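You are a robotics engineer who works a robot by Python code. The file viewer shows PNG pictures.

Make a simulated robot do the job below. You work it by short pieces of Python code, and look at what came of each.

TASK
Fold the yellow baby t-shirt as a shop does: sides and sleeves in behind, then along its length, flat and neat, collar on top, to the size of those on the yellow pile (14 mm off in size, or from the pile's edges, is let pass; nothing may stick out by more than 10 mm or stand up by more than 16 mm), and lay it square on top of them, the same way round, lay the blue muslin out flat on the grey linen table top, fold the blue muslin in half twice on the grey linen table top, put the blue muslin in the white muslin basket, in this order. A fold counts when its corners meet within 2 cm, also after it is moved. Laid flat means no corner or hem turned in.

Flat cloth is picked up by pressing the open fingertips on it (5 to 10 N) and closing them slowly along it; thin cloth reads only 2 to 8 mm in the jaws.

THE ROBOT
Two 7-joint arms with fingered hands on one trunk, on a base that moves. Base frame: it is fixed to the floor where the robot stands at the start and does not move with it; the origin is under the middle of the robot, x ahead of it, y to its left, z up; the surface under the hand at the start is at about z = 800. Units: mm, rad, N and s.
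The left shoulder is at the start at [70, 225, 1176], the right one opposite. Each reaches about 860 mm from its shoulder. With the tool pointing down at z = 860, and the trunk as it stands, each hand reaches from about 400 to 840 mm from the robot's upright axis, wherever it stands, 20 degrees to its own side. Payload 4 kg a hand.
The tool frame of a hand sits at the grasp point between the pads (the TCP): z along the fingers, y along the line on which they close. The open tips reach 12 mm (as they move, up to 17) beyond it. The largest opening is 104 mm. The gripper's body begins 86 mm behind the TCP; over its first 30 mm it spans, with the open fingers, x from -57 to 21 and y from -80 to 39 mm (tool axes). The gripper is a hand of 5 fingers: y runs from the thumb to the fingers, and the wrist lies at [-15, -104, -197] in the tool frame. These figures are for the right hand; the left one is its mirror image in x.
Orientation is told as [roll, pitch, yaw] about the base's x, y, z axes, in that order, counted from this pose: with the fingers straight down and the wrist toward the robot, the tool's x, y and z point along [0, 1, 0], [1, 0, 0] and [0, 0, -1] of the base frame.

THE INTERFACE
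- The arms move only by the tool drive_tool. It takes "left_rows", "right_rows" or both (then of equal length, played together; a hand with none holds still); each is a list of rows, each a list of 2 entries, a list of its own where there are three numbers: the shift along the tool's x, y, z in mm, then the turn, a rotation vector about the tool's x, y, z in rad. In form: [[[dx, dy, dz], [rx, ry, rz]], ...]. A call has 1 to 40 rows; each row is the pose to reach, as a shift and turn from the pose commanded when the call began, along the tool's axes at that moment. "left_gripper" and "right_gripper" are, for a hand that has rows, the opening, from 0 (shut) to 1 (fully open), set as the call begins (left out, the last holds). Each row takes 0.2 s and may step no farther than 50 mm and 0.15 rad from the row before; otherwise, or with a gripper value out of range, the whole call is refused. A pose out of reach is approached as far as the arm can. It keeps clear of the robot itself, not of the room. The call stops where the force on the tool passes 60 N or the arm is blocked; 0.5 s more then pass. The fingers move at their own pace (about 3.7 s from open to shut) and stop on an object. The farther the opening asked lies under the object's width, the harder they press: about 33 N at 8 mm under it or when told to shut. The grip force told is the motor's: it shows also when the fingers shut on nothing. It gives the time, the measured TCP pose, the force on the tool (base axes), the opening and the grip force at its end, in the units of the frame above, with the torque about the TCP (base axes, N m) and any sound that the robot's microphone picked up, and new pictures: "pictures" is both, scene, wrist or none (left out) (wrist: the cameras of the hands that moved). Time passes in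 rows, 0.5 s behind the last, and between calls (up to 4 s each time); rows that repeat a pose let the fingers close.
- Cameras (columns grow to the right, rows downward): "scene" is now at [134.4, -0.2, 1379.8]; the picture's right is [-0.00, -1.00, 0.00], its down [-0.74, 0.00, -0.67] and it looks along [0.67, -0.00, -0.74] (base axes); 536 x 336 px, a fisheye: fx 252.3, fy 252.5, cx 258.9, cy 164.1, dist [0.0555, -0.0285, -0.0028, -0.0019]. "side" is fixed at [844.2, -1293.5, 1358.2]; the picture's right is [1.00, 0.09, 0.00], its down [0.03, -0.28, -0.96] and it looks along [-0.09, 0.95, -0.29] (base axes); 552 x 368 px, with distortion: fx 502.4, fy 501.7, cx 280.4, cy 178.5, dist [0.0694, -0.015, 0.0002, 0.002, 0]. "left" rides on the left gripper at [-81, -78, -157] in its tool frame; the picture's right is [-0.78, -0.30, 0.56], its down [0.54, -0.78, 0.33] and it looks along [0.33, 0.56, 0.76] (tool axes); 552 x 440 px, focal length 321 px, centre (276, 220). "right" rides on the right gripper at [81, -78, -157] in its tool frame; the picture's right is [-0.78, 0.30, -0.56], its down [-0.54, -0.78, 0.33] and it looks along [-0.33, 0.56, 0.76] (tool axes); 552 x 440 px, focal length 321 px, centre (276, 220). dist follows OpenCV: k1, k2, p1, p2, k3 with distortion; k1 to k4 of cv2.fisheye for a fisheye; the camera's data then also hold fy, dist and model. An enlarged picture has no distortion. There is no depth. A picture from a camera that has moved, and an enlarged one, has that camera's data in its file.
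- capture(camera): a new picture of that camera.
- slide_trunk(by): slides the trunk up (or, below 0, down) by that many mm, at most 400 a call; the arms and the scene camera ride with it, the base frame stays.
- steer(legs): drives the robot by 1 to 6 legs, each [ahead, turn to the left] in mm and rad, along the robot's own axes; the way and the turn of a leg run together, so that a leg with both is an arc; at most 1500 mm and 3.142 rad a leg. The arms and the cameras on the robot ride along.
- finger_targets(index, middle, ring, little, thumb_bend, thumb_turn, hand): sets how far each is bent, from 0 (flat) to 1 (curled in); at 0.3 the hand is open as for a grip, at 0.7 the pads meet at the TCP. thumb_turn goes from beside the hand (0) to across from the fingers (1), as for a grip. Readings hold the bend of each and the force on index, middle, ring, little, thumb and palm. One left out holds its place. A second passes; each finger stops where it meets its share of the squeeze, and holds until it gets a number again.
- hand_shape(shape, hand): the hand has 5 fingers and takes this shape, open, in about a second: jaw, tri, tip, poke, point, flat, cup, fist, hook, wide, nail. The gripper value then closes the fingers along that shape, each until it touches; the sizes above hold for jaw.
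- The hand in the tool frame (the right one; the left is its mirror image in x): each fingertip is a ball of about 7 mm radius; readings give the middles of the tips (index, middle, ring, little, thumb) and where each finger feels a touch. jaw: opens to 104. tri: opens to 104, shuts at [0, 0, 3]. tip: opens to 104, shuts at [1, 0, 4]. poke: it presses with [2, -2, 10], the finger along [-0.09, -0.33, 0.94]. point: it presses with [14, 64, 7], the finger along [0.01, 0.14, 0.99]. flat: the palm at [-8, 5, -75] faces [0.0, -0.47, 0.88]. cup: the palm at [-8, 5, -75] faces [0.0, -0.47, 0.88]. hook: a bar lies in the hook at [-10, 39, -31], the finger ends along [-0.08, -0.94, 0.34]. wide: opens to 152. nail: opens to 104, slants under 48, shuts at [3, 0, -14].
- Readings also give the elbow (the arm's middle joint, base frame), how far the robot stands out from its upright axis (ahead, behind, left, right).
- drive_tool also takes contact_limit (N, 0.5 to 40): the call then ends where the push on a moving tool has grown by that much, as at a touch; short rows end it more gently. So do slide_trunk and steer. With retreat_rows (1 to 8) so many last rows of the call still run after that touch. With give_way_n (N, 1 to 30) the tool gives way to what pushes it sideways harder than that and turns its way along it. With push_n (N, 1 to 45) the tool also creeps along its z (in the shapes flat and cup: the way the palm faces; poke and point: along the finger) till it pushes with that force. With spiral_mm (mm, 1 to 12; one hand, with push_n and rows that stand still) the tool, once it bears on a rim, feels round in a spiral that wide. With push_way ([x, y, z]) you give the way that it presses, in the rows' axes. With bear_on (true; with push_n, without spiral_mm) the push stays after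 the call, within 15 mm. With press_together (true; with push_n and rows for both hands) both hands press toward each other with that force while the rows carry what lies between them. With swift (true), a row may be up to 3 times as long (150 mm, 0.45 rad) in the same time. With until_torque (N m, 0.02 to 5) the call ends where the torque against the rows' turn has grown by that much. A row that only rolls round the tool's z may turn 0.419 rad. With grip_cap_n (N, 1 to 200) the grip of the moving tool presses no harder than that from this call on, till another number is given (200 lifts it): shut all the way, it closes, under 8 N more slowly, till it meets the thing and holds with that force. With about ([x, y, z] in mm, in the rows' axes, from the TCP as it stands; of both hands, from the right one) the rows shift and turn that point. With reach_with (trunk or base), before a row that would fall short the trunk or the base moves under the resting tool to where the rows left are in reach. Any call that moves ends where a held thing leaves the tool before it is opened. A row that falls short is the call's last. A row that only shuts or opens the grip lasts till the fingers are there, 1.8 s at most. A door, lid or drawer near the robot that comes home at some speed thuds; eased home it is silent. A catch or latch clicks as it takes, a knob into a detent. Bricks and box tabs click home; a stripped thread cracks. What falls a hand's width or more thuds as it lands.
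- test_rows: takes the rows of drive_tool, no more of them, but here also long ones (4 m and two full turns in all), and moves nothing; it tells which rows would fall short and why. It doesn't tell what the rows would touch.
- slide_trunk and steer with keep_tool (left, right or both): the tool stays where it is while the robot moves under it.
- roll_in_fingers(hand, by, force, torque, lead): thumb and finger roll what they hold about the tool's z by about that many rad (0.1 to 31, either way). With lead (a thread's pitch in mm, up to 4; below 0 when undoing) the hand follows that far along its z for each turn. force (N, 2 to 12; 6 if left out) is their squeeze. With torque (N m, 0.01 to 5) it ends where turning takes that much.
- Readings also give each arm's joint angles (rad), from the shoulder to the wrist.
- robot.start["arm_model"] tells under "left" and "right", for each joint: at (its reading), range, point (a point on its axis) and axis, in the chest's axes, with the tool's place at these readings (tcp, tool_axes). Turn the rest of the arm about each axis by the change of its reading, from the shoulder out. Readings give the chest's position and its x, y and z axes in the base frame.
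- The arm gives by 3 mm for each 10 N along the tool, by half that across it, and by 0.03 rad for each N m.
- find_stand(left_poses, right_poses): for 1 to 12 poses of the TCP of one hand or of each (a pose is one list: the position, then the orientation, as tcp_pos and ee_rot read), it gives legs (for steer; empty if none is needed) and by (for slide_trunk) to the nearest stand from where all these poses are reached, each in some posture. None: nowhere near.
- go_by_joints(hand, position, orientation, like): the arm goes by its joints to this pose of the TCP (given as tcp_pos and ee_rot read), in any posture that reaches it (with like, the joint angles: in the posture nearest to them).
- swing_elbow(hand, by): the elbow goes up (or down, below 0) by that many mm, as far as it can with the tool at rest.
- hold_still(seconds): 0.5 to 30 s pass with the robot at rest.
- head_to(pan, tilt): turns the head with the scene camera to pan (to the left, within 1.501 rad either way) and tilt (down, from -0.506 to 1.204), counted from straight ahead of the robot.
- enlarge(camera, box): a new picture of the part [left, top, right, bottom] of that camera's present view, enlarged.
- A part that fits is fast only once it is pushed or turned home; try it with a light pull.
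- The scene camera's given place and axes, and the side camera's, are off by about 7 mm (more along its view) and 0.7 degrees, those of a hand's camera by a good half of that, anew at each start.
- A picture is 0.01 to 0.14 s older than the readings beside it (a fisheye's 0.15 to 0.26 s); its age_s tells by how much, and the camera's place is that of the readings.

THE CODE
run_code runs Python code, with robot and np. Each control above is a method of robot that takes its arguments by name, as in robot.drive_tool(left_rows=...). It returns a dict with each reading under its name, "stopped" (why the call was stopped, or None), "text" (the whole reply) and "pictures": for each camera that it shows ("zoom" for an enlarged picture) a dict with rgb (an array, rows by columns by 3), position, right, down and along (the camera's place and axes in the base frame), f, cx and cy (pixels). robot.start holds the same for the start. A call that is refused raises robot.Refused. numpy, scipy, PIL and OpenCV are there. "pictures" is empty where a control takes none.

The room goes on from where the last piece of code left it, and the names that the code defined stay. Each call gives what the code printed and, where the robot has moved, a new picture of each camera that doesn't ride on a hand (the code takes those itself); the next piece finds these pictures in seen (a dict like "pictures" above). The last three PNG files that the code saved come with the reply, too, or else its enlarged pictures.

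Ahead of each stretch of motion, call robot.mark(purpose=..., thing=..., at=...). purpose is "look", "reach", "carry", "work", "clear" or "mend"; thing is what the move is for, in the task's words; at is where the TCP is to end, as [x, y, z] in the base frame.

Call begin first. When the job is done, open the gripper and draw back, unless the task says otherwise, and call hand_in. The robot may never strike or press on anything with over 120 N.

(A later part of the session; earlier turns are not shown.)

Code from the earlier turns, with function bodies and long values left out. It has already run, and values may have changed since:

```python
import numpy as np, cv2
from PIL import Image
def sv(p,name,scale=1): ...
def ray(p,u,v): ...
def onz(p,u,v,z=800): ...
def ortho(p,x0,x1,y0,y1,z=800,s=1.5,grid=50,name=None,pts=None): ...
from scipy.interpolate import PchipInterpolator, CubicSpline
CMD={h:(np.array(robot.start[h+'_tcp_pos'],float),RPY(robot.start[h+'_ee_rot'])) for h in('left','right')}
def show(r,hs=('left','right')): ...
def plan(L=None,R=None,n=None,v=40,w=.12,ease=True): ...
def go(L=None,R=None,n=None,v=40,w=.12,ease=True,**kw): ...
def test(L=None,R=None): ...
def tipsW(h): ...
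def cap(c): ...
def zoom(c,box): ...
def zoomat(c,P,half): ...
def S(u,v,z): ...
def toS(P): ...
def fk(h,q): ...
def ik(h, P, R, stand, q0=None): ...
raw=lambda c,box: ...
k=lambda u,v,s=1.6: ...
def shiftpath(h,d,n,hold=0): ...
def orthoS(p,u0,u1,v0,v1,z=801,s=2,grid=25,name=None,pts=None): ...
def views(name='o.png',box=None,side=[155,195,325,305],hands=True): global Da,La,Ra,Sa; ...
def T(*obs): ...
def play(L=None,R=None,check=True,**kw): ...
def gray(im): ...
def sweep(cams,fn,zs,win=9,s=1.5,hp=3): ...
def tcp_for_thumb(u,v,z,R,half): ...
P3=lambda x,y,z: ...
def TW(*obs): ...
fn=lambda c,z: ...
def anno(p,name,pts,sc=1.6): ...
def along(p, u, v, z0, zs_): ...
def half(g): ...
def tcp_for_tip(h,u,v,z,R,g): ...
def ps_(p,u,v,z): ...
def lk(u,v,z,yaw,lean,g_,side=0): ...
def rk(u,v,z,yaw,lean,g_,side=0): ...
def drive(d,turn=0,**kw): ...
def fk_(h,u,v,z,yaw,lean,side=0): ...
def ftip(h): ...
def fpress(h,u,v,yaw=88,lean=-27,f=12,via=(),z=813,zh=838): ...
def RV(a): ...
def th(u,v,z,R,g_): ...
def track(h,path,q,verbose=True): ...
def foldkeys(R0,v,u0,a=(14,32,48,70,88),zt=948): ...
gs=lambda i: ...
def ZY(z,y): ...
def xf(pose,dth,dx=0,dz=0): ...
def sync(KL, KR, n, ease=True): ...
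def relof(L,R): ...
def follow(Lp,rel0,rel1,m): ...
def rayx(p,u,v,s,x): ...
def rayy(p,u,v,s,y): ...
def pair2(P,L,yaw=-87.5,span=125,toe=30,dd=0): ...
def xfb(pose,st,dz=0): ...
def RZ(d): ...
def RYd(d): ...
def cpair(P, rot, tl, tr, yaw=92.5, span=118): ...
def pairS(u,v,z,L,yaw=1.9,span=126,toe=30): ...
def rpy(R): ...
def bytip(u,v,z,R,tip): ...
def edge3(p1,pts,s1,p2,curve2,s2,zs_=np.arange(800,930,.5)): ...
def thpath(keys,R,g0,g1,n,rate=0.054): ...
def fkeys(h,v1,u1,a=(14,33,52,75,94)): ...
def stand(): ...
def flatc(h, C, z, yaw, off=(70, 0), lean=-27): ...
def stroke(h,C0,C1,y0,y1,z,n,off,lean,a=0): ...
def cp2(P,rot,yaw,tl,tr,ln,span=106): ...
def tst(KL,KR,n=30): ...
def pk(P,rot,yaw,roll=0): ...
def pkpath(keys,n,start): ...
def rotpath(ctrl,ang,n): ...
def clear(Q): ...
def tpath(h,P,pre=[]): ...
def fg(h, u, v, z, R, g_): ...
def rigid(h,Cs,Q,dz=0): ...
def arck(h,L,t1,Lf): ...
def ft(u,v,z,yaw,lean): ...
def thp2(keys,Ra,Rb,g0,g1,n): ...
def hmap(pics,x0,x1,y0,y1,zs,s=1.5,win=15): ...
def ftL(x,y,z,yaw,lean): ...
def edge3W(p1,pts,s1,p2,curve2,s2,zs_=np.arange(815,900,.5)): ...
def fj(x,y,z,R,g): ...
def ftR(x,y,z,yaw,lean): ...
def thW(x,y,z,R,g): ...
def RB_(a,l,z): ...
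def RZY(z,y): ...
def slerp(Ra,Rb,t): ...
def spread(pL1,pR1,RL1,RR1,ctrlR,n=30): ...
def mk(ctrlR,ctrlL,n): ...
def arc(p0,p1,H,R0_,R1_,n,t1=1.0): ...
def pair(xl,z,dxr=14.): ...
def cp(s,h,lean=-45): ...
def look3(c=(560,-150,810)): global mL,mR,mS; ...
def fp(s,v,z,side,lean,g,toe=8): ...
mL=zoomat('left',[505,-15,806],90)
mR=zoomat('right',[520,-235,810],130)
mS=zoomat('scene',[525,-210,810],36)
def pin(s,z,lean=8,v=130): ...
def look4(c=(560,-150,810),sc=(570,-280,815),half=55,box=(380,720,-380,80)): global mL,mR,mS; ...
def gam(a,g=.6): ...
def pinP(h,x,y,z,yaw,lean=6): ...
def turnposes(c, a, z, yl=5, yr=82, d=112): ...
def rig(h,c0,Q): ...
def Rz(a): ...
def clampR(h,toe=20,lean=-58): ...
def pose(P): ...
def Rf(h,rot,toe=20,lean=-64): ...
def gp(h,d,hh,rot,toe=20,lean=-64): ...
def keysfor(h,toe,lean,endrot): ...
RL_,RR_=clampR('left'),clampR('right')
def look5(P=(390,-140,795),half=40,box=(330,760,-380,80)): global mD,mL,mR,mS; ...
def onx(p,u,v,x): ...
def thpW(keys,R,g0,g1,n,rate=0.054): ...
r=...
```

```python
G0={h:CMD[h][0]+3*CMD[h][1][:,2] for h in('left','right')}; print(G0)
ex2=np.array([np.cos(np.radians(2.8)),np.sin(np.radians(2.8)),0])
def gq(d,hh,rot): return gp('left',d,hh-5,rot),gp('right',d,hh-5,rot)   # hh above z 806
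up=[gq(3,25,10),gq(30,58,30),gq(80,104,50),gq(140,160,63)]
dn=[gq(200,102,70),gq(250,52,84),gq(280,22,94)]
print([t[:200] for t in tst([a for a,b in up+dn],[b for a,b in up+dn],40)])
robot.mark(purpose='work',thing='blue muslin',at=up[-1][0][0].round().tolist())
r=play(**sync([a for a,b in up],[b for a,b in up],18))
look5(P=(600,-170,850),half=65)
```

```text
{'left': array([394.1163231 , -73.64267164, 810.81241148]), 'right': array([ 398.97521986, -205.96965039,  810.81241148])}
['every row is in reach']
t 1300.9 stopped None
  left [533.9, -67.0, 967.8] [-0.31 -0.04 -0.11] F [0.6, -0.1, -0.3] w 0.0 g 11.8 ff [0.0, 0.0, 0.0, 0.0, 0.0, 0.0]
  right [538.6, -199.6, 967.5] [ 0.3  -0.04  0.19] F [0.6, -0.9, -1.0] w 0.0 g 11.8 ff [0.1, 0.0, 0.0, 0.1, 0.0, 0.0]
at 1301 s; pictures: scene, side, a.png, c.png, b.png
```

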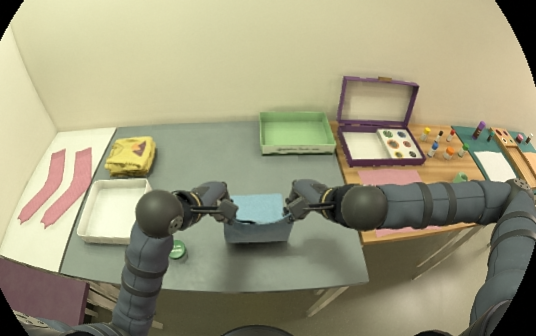

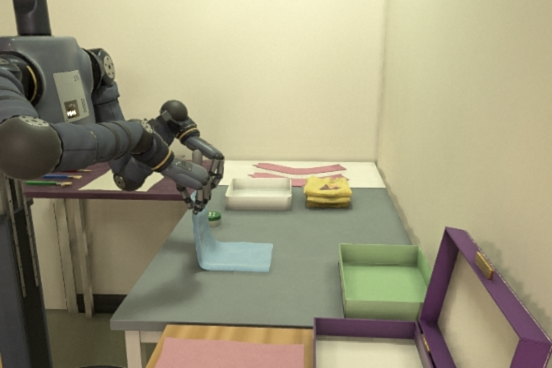

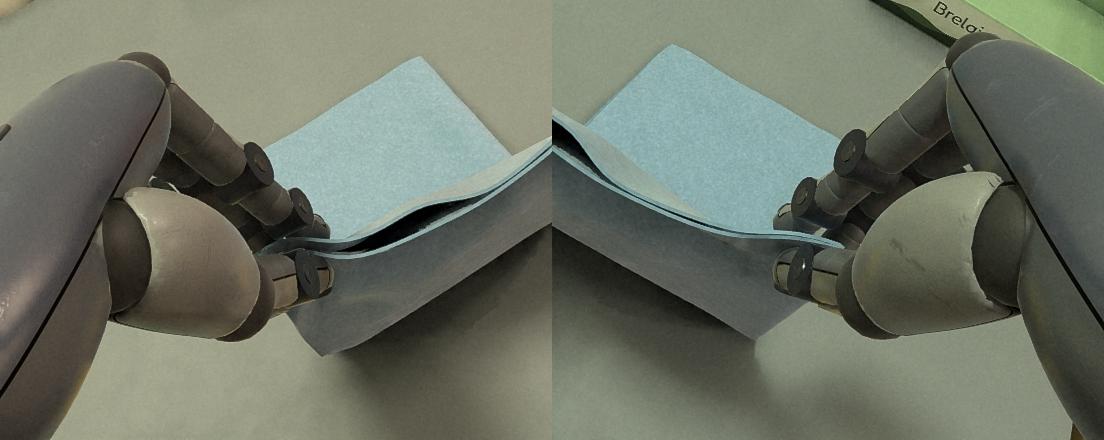

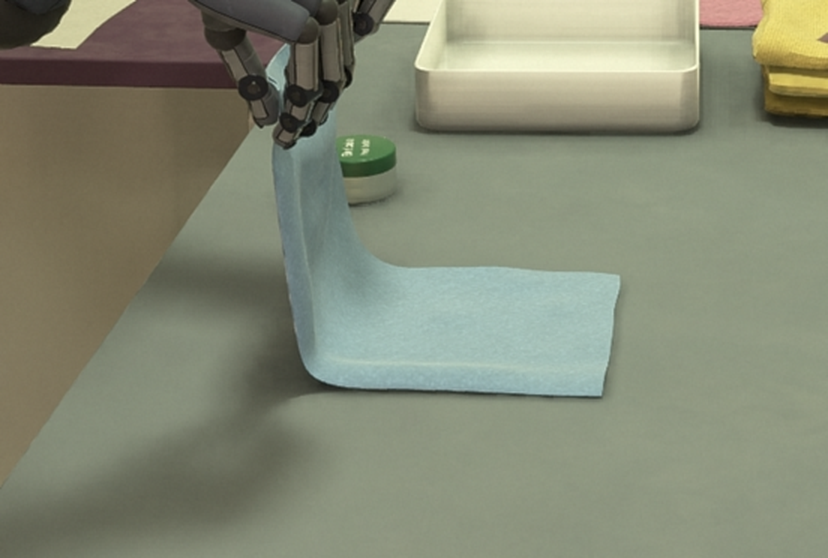

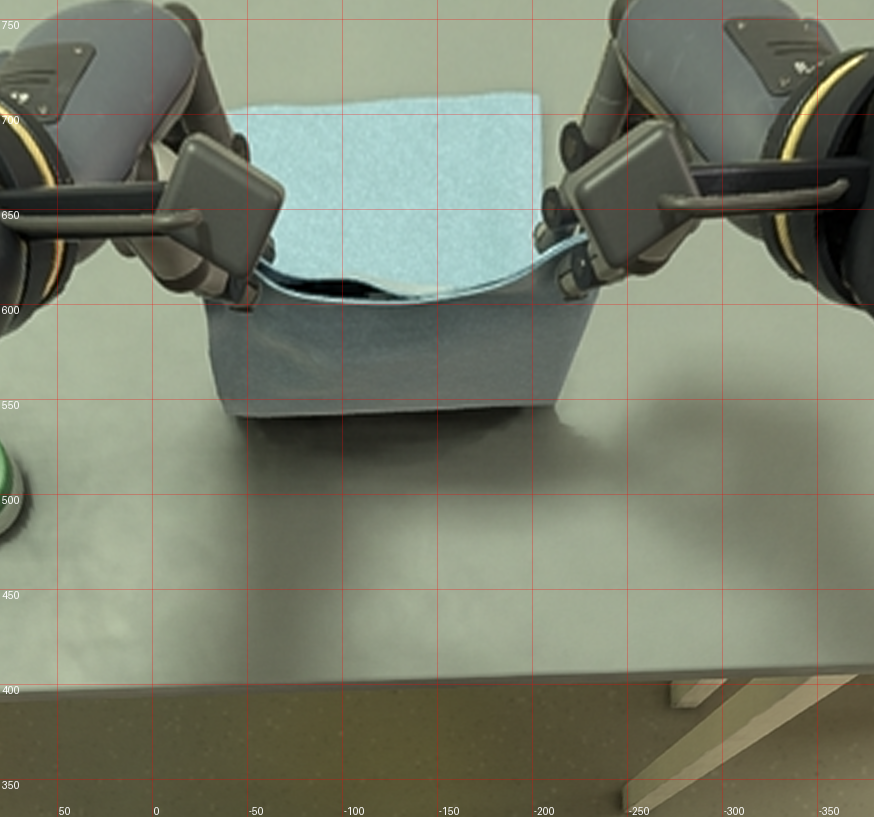

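```python
dn=[gq(200,100,70),gq(250,52,84),gq(268,34,91)]
robot.mark(purpose='work',thing='blue muslin',at=dn[-1][0][0].round().tolist())
r=play(**sync([a for a,b in dn],[b for a,b in dn],16))
print(tipsW('left').round(0),tipsW('right').round(0))
def look6(P=(620,-190,820),half=48):
    global mL,mR,mS,mD
    mL=zoomat('left',CMD['left'][0]+[0,-10,-10],130); mR=zoomat('right',CMD['right'][0]+[0,10,-10],130); Image.fromarray(np.hstack([mL['rgb'],mR['rgb']])).save('a.png')
    mD=zoomat('side',list(P),half); sv(mD,'c.png',1.8)
    mS=zoomat('scene',(620,-125,805),55); ortho(mS,490,770,-280,30,806,3,50,'b.png')
look6()
```

```text
t 1304.8 stopped None
  left [662.8, -59.9, 840.8] [-0.38  0.44 -0.13] F [-2.1, 0.5, 1.1] w 0.0 g 12.3 ff [0.1, 0.0, 0.0, 0.1, 0.1, 0.0]
  right [667.2, -194.1, 840.9] [0.38 0.44 0.2 ] F [0.9, 0.0, -0.4] w 0.0 g 12.2 ff [0.1, 0.0, 0.0, 0.1, 0.0, 0.1]
[[663. -68. 838.]
 [661. -51. 834.]
 [662. -33. 831.]
 [667. -16. 835.]
 [651. -59. 843.]] [[ 667. -184.  838.]
 [ 668. -202.  832.]
 [ 668. -221.  832.]
 [ 676. -238.  835.]
 [ 654. -195.  843.]]
at 1305 s; pictures: scene, side, a.png, c.png, b.png
```

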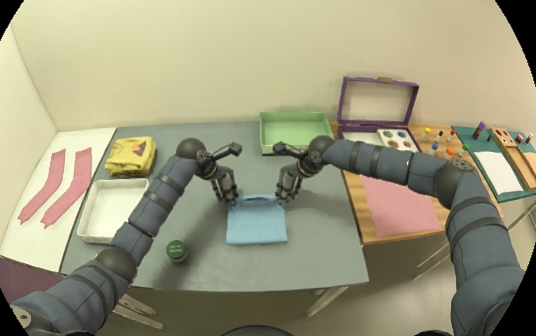

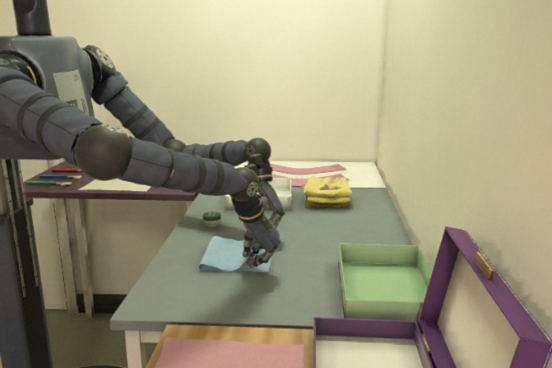

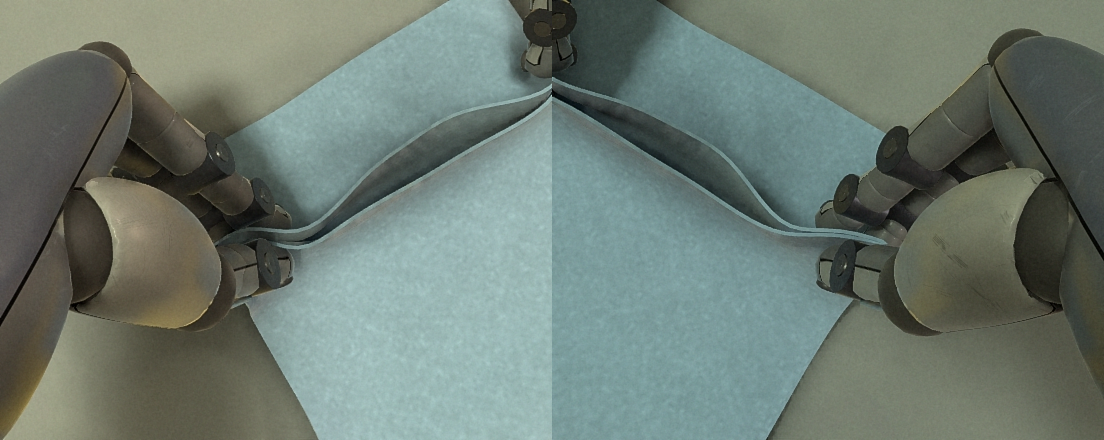

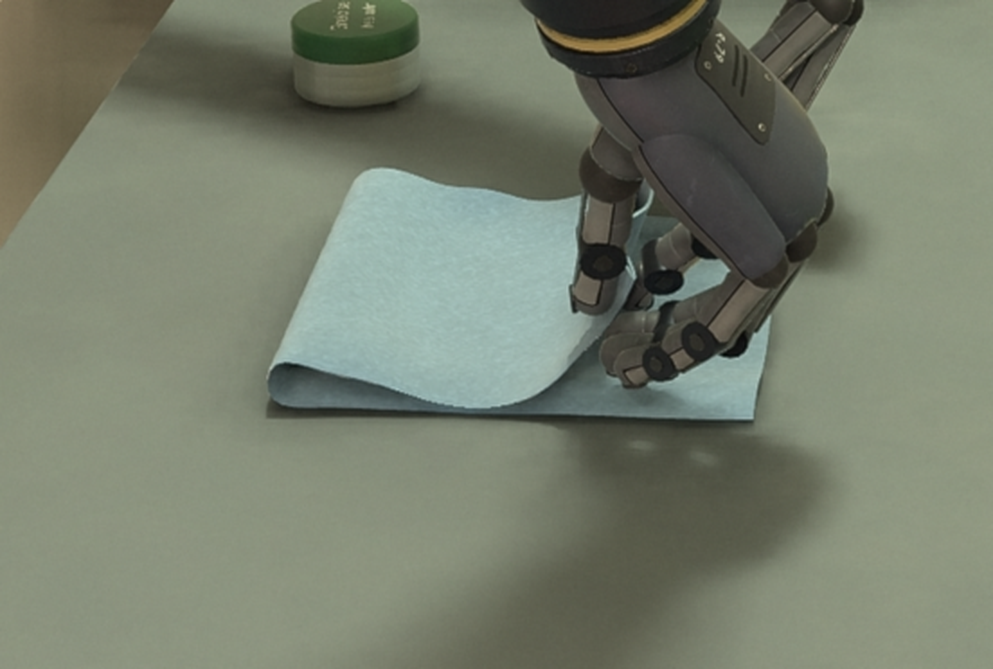

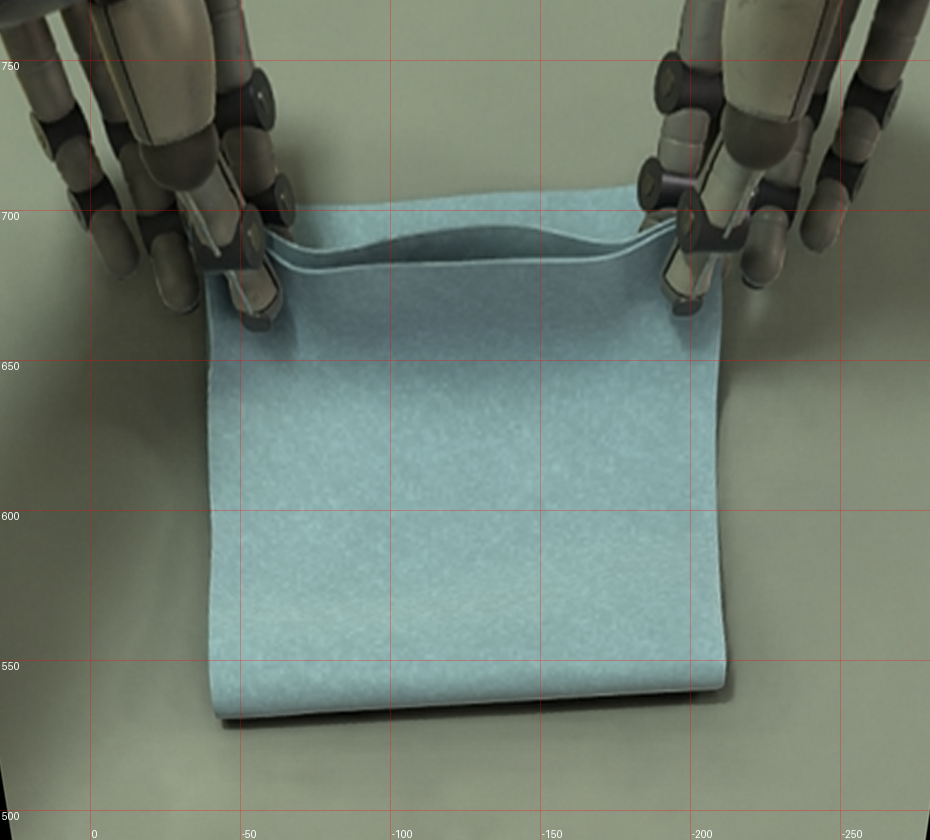

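```python
def ony(p,u,v,y):
    d=ray(p,u,v); return p['position']+d*(y-p['position'][1])/d[1]
pts=[(753,418),(600,415),(400,410),(295,406),(275,400),(268,385),(273,370),(287,364),(330,368),(380,385),(420,399),(470,407),(520,400),(555,379),(590,348),(610,322),(635,288)]
X=np.array([ony(mD,*k(u,v,1.8),-208) for u,v in pts]); print(X[:,[0,2]].round(1).tolist())
s=np.r_[0,np.cumsum(np.linalg.norm(np.diff(X,axis=0),axis=1))]; print(s.round(0))
for nm,p,uv in(('L',mL,[(232,135),(330,76),(440,5)]),('R',mR,[(882-552,129),(780-552,72),(670-552,8)])):
    print(nm,[onz(p,u,v,805).round(1).tolist() for u,v in uv])
print('side L',[onz(mL,u,v,806).round(1).tolist() for u,v in((248,305),(318,438))],'side R',[onz(mR,u-552,v,806).round(1).tolist() for u,v in((852,303),(767,438))])
```

```text
[[712.9, 802.0], [659.8, 800.4], [589.7, 798.7], [552.6, 798.4], [545.6, 800.3], [543.3, 805.9], [545.3, 811.8], [550.4, 814.3], [565.5, 813.5], [582.9, 807.9], [596.9, 803.3], [614.4, 801.1], [632.0, 804.7], [644.4, 813.3], [656.7, 825.6], [663.8, 835.7], [672.6, 848.8]]
[  0.  53. 123. 160. 168. 174. 180. 186. 201. 219. 234. 251. 269. 284. 302. 314. 330.]
L [[705.0, -69.3, 805.0], [706.6, -120.0, 805.0], [710.3, -177.9, 805.0]]
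R [[713.0, -182.8, 805.0], [709.6, -132.8, 805.0], [706.9, -78.3, 805.0]]
side L [[637.7, -40.6, 806.0], [578.1, -40.5, 806.0]] side R [[645.1, -211.1, 806.0], [583.9, -210.7, 806.0]]
at 1305 s; pictures: none, as the robot has not moved
```

```python
dn=[gq(279,34,92),gq(286,28,94)]
robot.mark(purpose='work',thing='blue muslin',at=dn[-1][0][0].round().tolist())
r=play(**sync([a for a,b in dn],[b for a,b in dn],6))
print(tipsW('left').round(0),tipsW('right').round(0))
look6()
```

```text
t 1306.2 stopped None
  left [681.1, -59.4, 834.9] [-0.39  0.5  -0.13] F [-1.6, 1.2, 0.3] w 0.0 g 11.5 ff [0.1, 0.1, 0.0, 0.1, 0.1, 0.0]
  right [686.0, -193.6, 834.8] [0.39 0.49 0.21] F [-0.2, -1.1, 1.1] w 0.0 g 12.3 ff [0.0, 0.0, 0.1, 0.0, 0.1, 0.0]
[[681. -67. 832.]
 [679. -50. 828.]
 [679. -33. 825.]
 [685. -15. 829.]
 [669. -59. 838.]] [[ 685. -183.  832.]
 [ 686. -202.  826.]
 [ 686. -220.  826.]
 [ 695. -237.  829.]
 [ 673. -195.  837.]]
at 1306 s; pictures: scene, side, a.png, c.png, b.png
```

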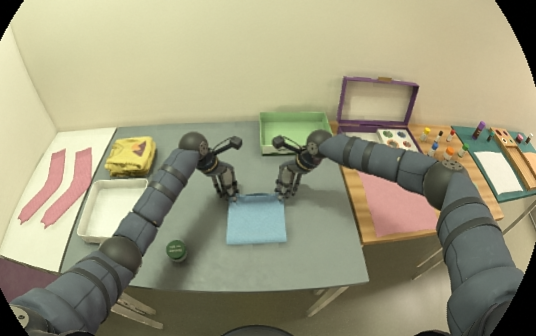

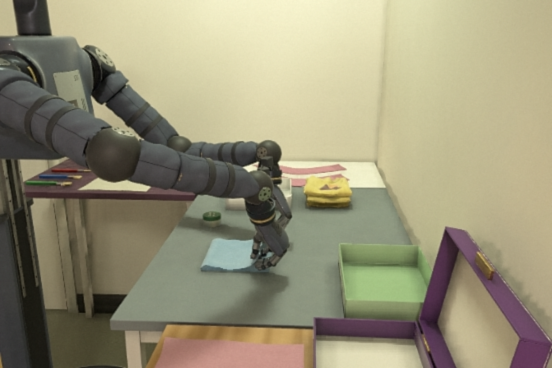

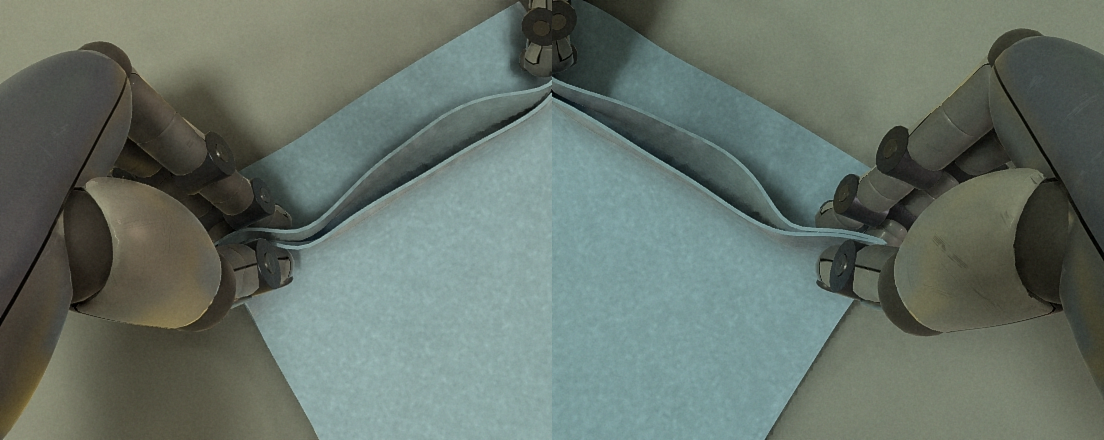

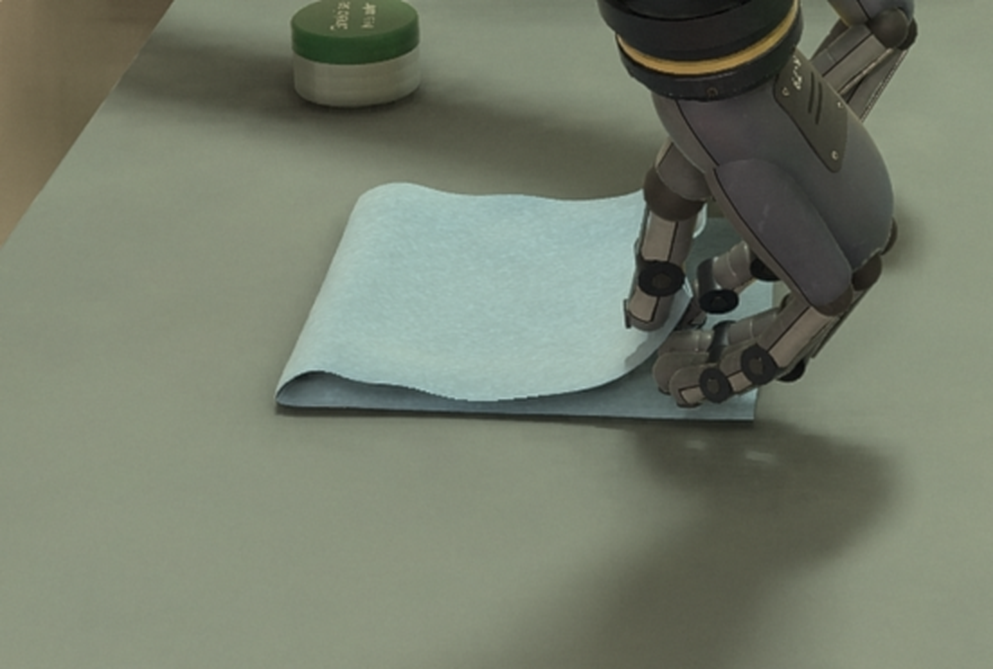

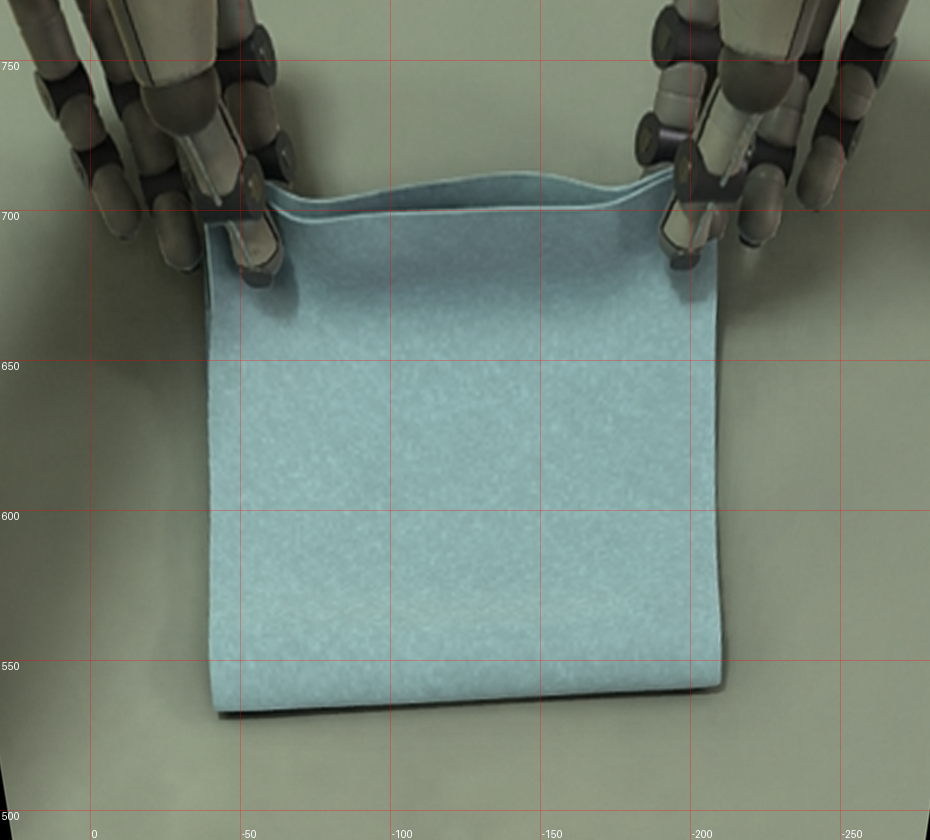

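```python
a=gq(289,21,95)
r=play(**sync([a[0]],[a[1]],3),quiet=True)
robot.mark(purpose='clear',thing='blue muslin',at=(a[0][0]+[26,0,45]).round().tolist())
def relpath(h,n=9):
    p,R=CMD[h]; return [(p+ex2*22*min(1,(i+1)/n)+[0,0,15*min(1,(i+1)/n)],R) for i in range(n)]+[(p+ex2*(22+2*j)+[0,0,15+10*j],R) for j in (1,2,3)]
r=play(L=relpath('left'),R=relpath('right'),lg=.45,rg=.45)
look6()
```

```text
t 1310.0 stopped None
  left [711.7, -57.6, 872.9] [-0.39  0.52 -0.13] F [-0.1, 0.7, -0.5] w 46.2 g 0.0 ff [0.0, 0.1, 0.0, 0.0, 0.0, 0.1]
  right [716.5, -192.3, 872.2] [0.4  0.52 0.21] F [-0.1, -0.8, -0.2] w 46.9 g 0.1 ff [0.0, 0.0, 0.0, 0.0, 0.0, 0.1]
at 1310 s; pictures: scene, side, a.png, c.png, b.png
```

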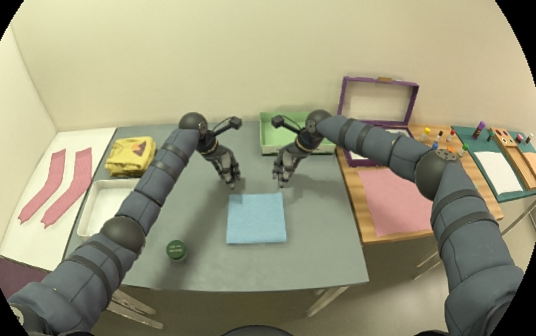

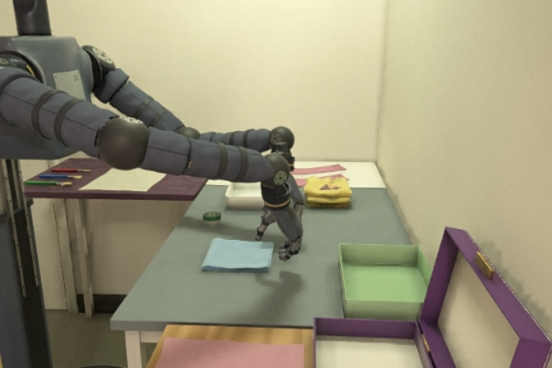

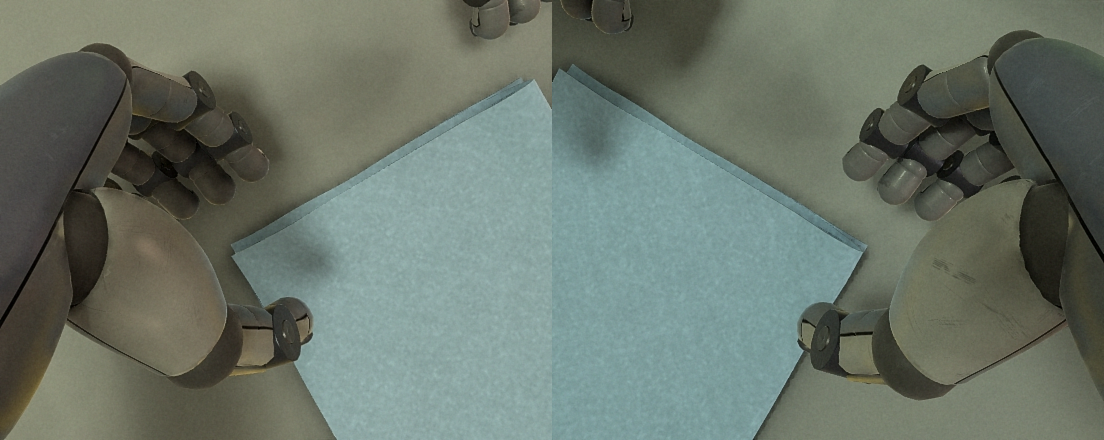

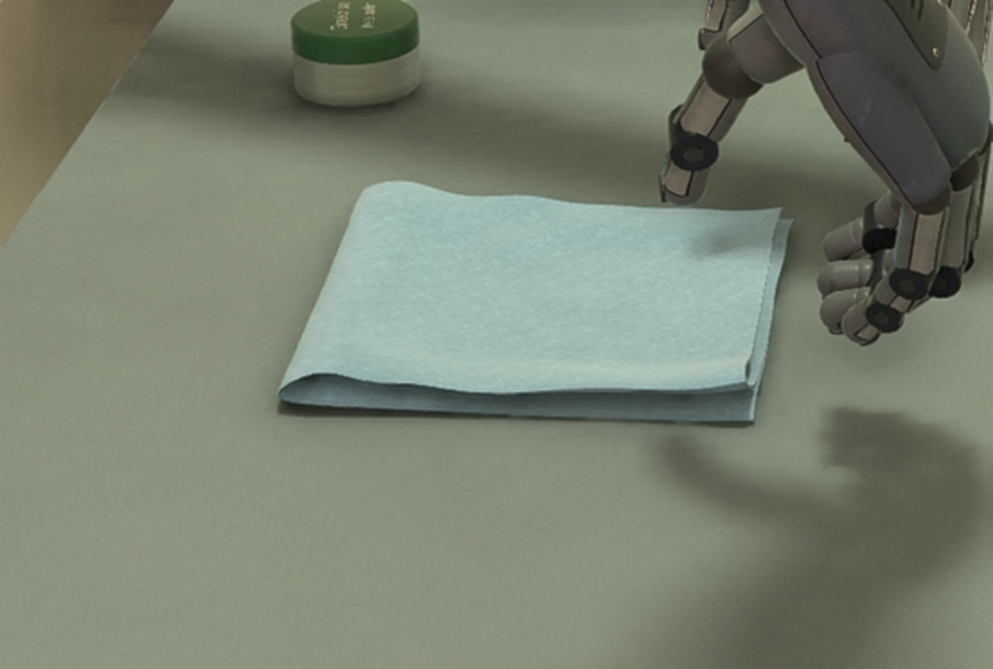

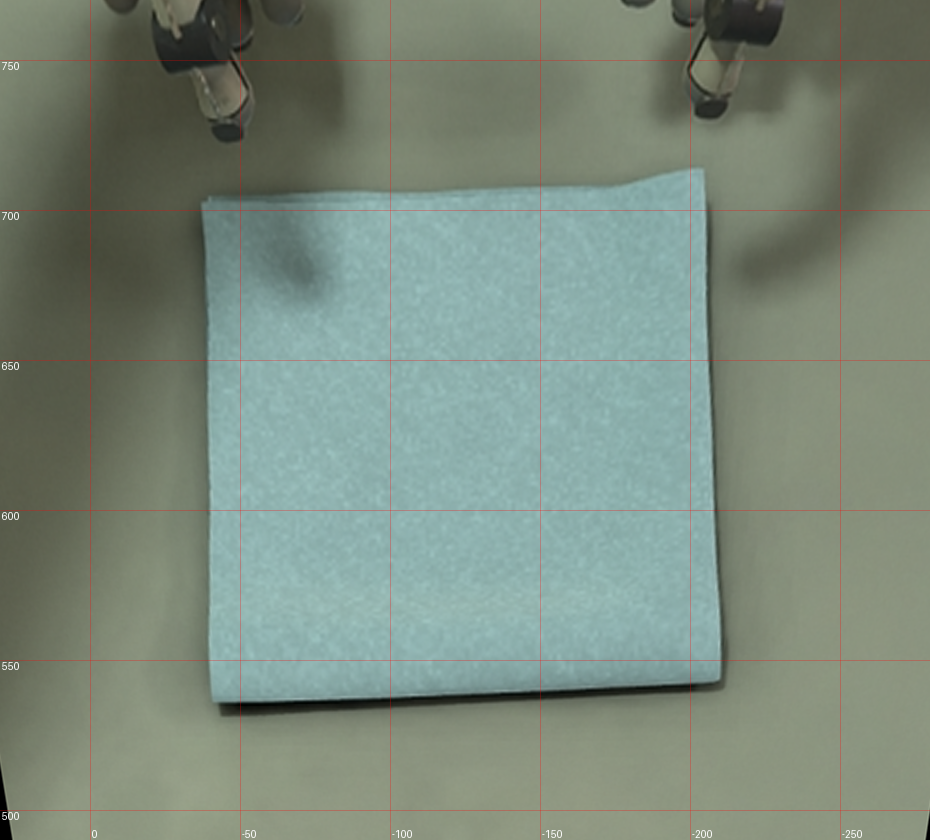

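```python
pl=lambda z:pinP('left',677,-66,z,2.2-45); pr=lambda z:pinP('right',683,-180,z,2.2+45)
KL=[pl(862),pl(835),pl(816)];KR=[pr(862),pr(835),pr(816)]
sl=[(p+[-164,0,-4],R) for p,R in KL[-1:]];sr=[(p+[-167,0,-4],R) for p,R in KR[-1:]]
print([t[:200] for t in tst(KL+sl,KR+sr,30)])
robot.mark(purpose='reach',thing='blue muslin',at=KL[-1][0].round().tolist())
r=play(**sync(KL[:2],KR[:2],11),lg=0,rg=0,quiet=True)
r=play(**sync(KL[2:],KR[2:],4),quiet=True)
r=play(L=shiftpath('left',[0,0,0],4),R=shiftpath('right',[0,0,0],4),push_n=7)
print(tipsW('left').round(0),tipsW('right').round(0))
look6()
```

```text
['every row is in reach']
t 1315.4 stopped None
  left [674.6, -62.0, 816.3] [-0.    0.11 -0.75] F [1.6, -1.3, 5.1] w 0.0 g 12.0 ff [0.1, 0.0, 0.0, 0.0, 0.0, 0.0]
  right [682.1, -184.8, 813.0] [-0.01  0.11  0.82] F [-0.7, -0.8, 7.1] w 0.0 g 12.3 ff [0.0, 0.0, 0.0, 0.0, 0.0, 0.1]
[[674. -70. 812.]
 [682. -55. 812.]
 [693. -42. 817.]
 [705. -32. 828.]
 [673. -60. 814.]] [[ 678. -182.  810.]
 [ 691. -192.  811.]
 [ 701. -203.  813.]
 [ 715. -211.  825.]
 [ 679. -191.  810.]]
at 1315 s; pictures: scene, side, a.png, c.png, b.png
```

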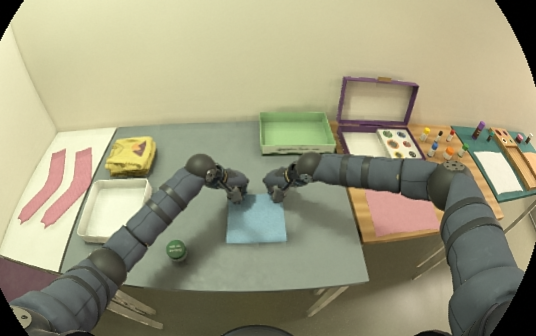

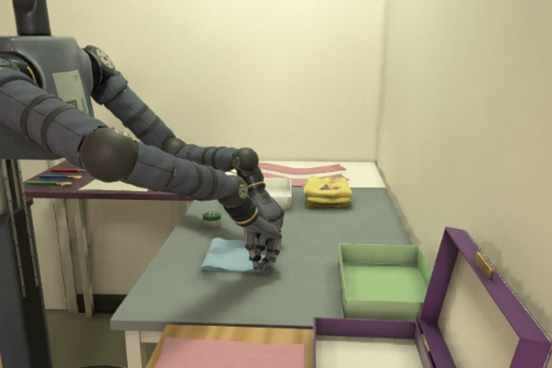

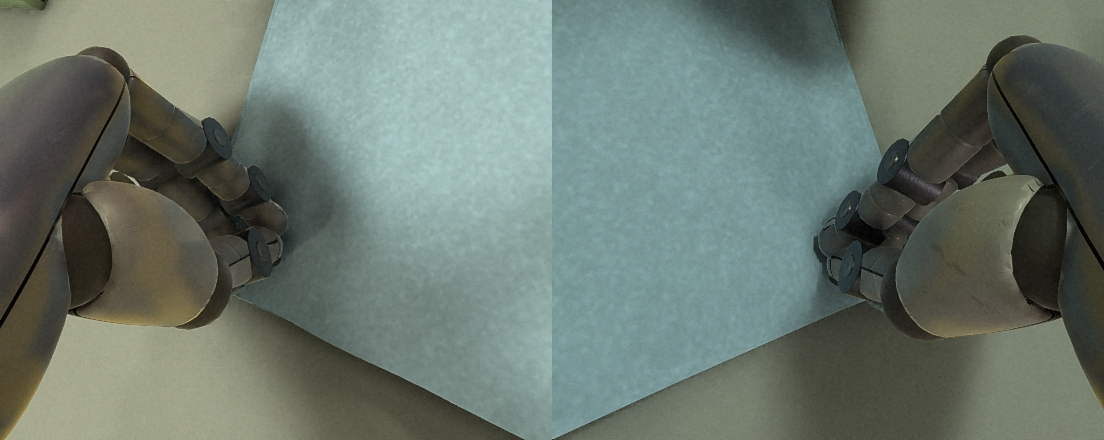

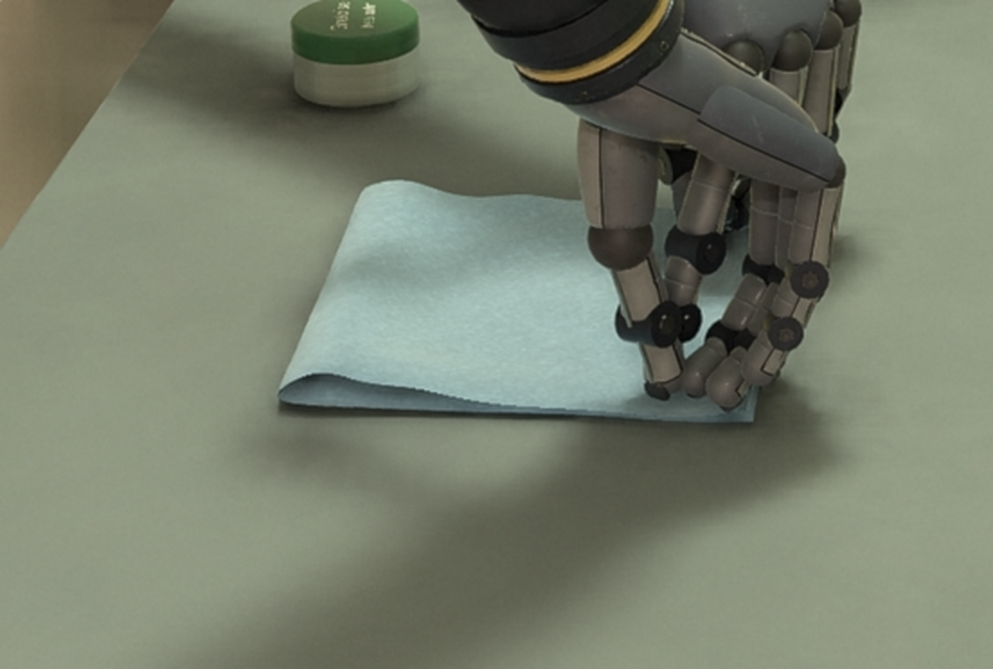

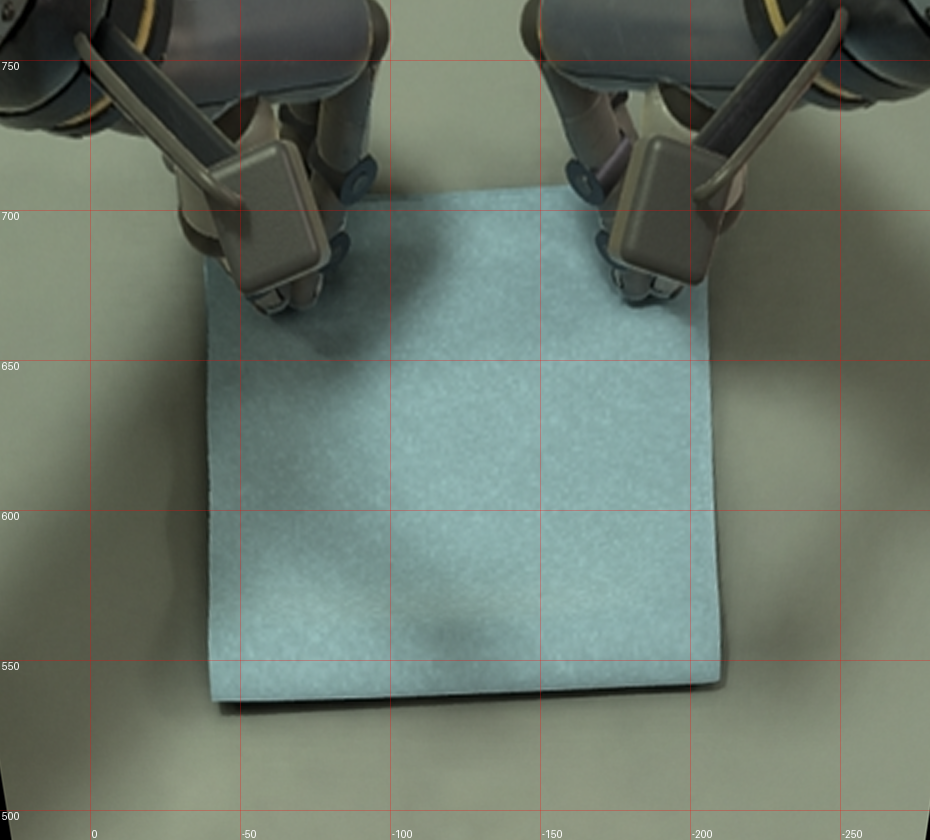

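```python
robot.mark(purpose='carry',thing='blue muslin',at=[510,-62,815])
r=play(L=shiftpath('left',[-55,0,0],7),R=shiftpath('right',[-56,0,0],7),push_n=7)
def look7(P,half=48,c=(560,-125,805),box=(430,710,-280,30)):
    global mL,mR,mS,mD
    mL=cap('left'); mR=cap('right'); Image.fromarray(np.hstack([mL['rgb'],mR['rgb']])).save('a.png')
    mD=zoomat('side',list(P),half); sv(mD,'c.png',1.8)
    mS=zoomat('scene',c,62); ortho(mS,*box,806,3,50,'b.png')
look7((565,-190,820))
```

```text
t 1317.3 stopped None
  left [619.7, -62.5, 816.0] [-0.    0.11 -0.75] F [3.2, -0.3, 6.1] w 0.0 g 11.9 ff [0.0, 0.1, 0.0, 0.1, 0.0, 0.1]
  right [625.6, -184.8, 813.2] [-0.    0.11  0.82] F [0.0, -1.3, 6.3] w 0.0 g 12.5 ff [0.1, 0.1, 0.0, 0.1, 0.0, 0.1]
at 1317 s; pictures: scene, side, a.png, c.png, b.png
```

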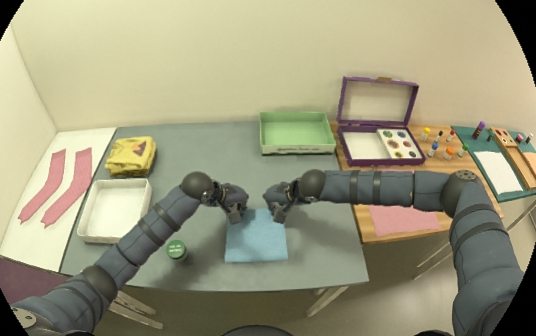

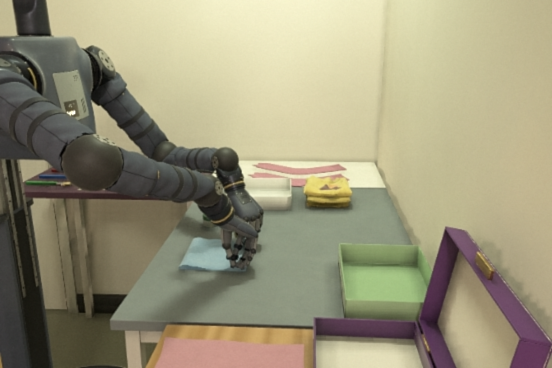

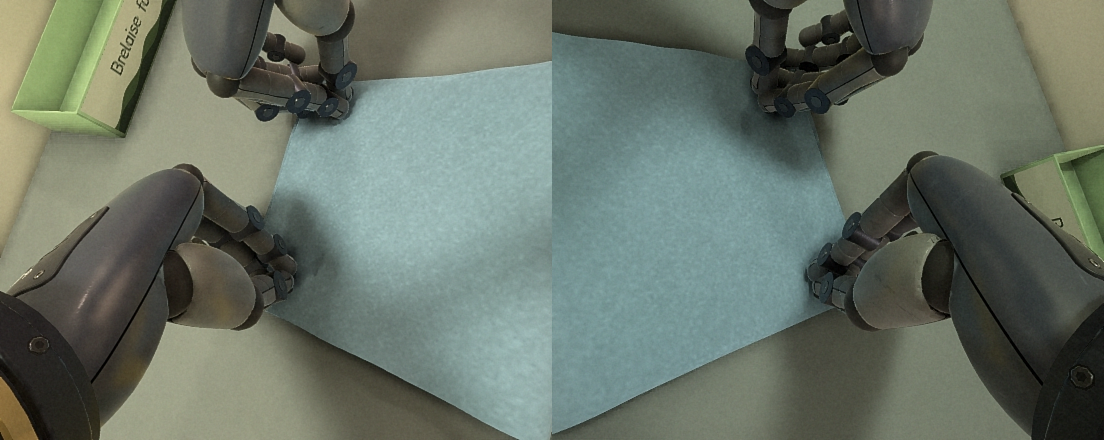

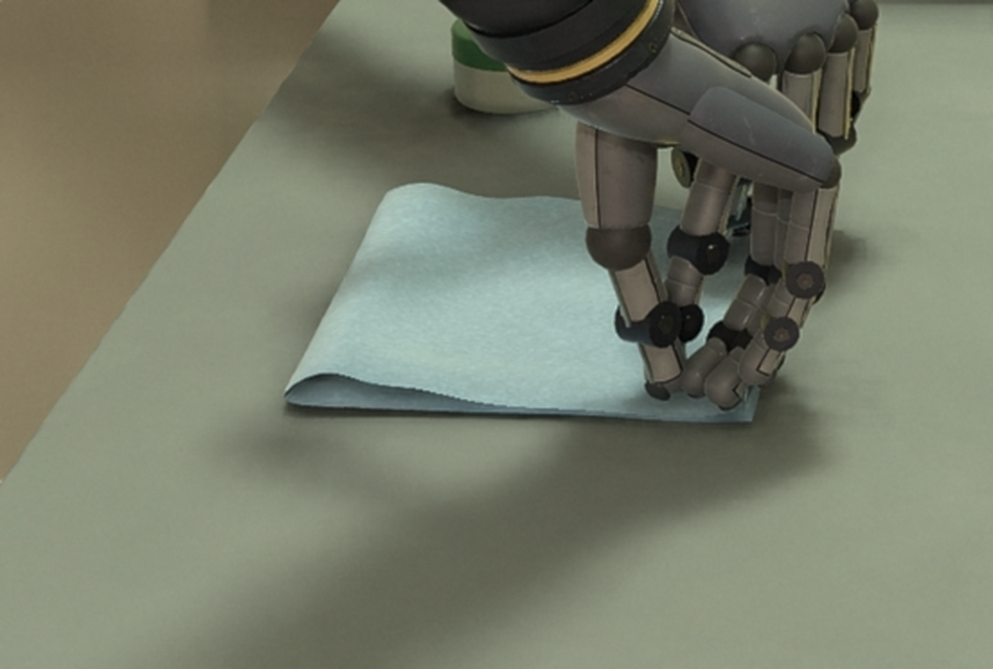

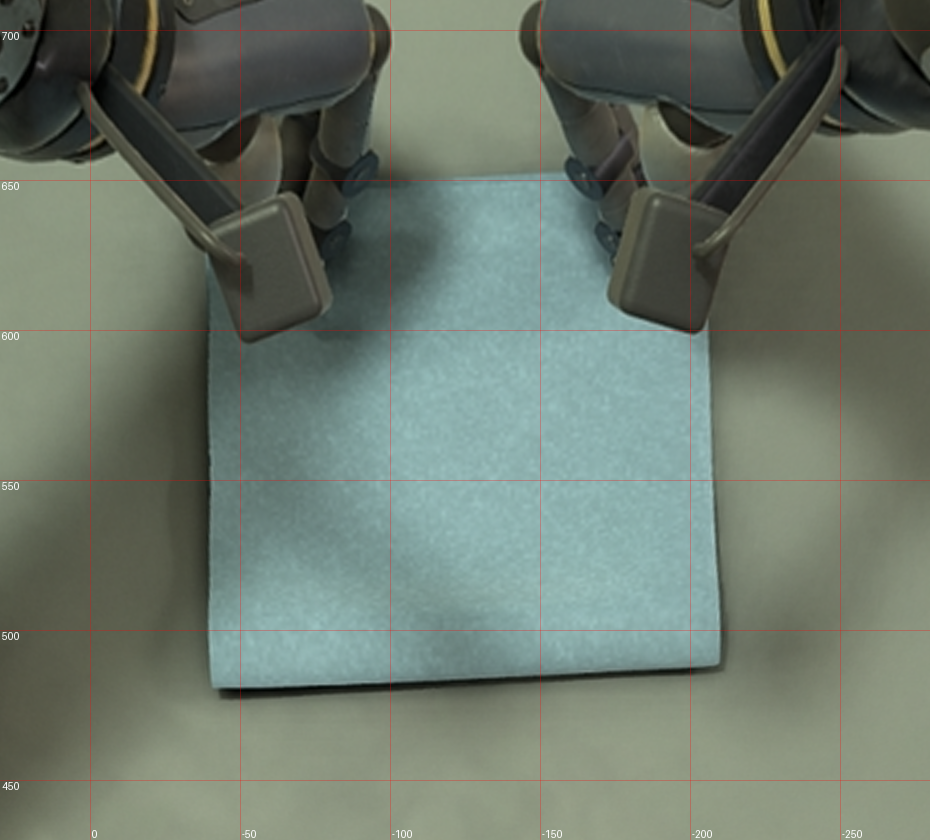

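```python
r=play(L=shiftpath('left',[-109,0,0],11),R=shiftpath('right',[-112,0,0],11),push_n=7)
look7((450,-190,810),c=(450,-125,805),box=(330,610,-280,30))
```

```text
t 1320.0 stopped None
  left [510.6, -62.6, 815.9] [-0.    0.11 -0.75] F [3.9, 0.3, 5.7] w 0.0 g 11.3 ff [0.0, 0.1, 0.1, 0.0, 0.1, 0.1]
  right [513.7, -185.4, 813.6] [-0.    0.11  0.82] F [1.4, -1.4, 4.0] w 0.0 g 12.3 ff [0.0, 0.1, 0.0, 0.0, 0.0, 0.1]
at 1320 s; pictures: scene, side, a.png, c.png, b.png
```

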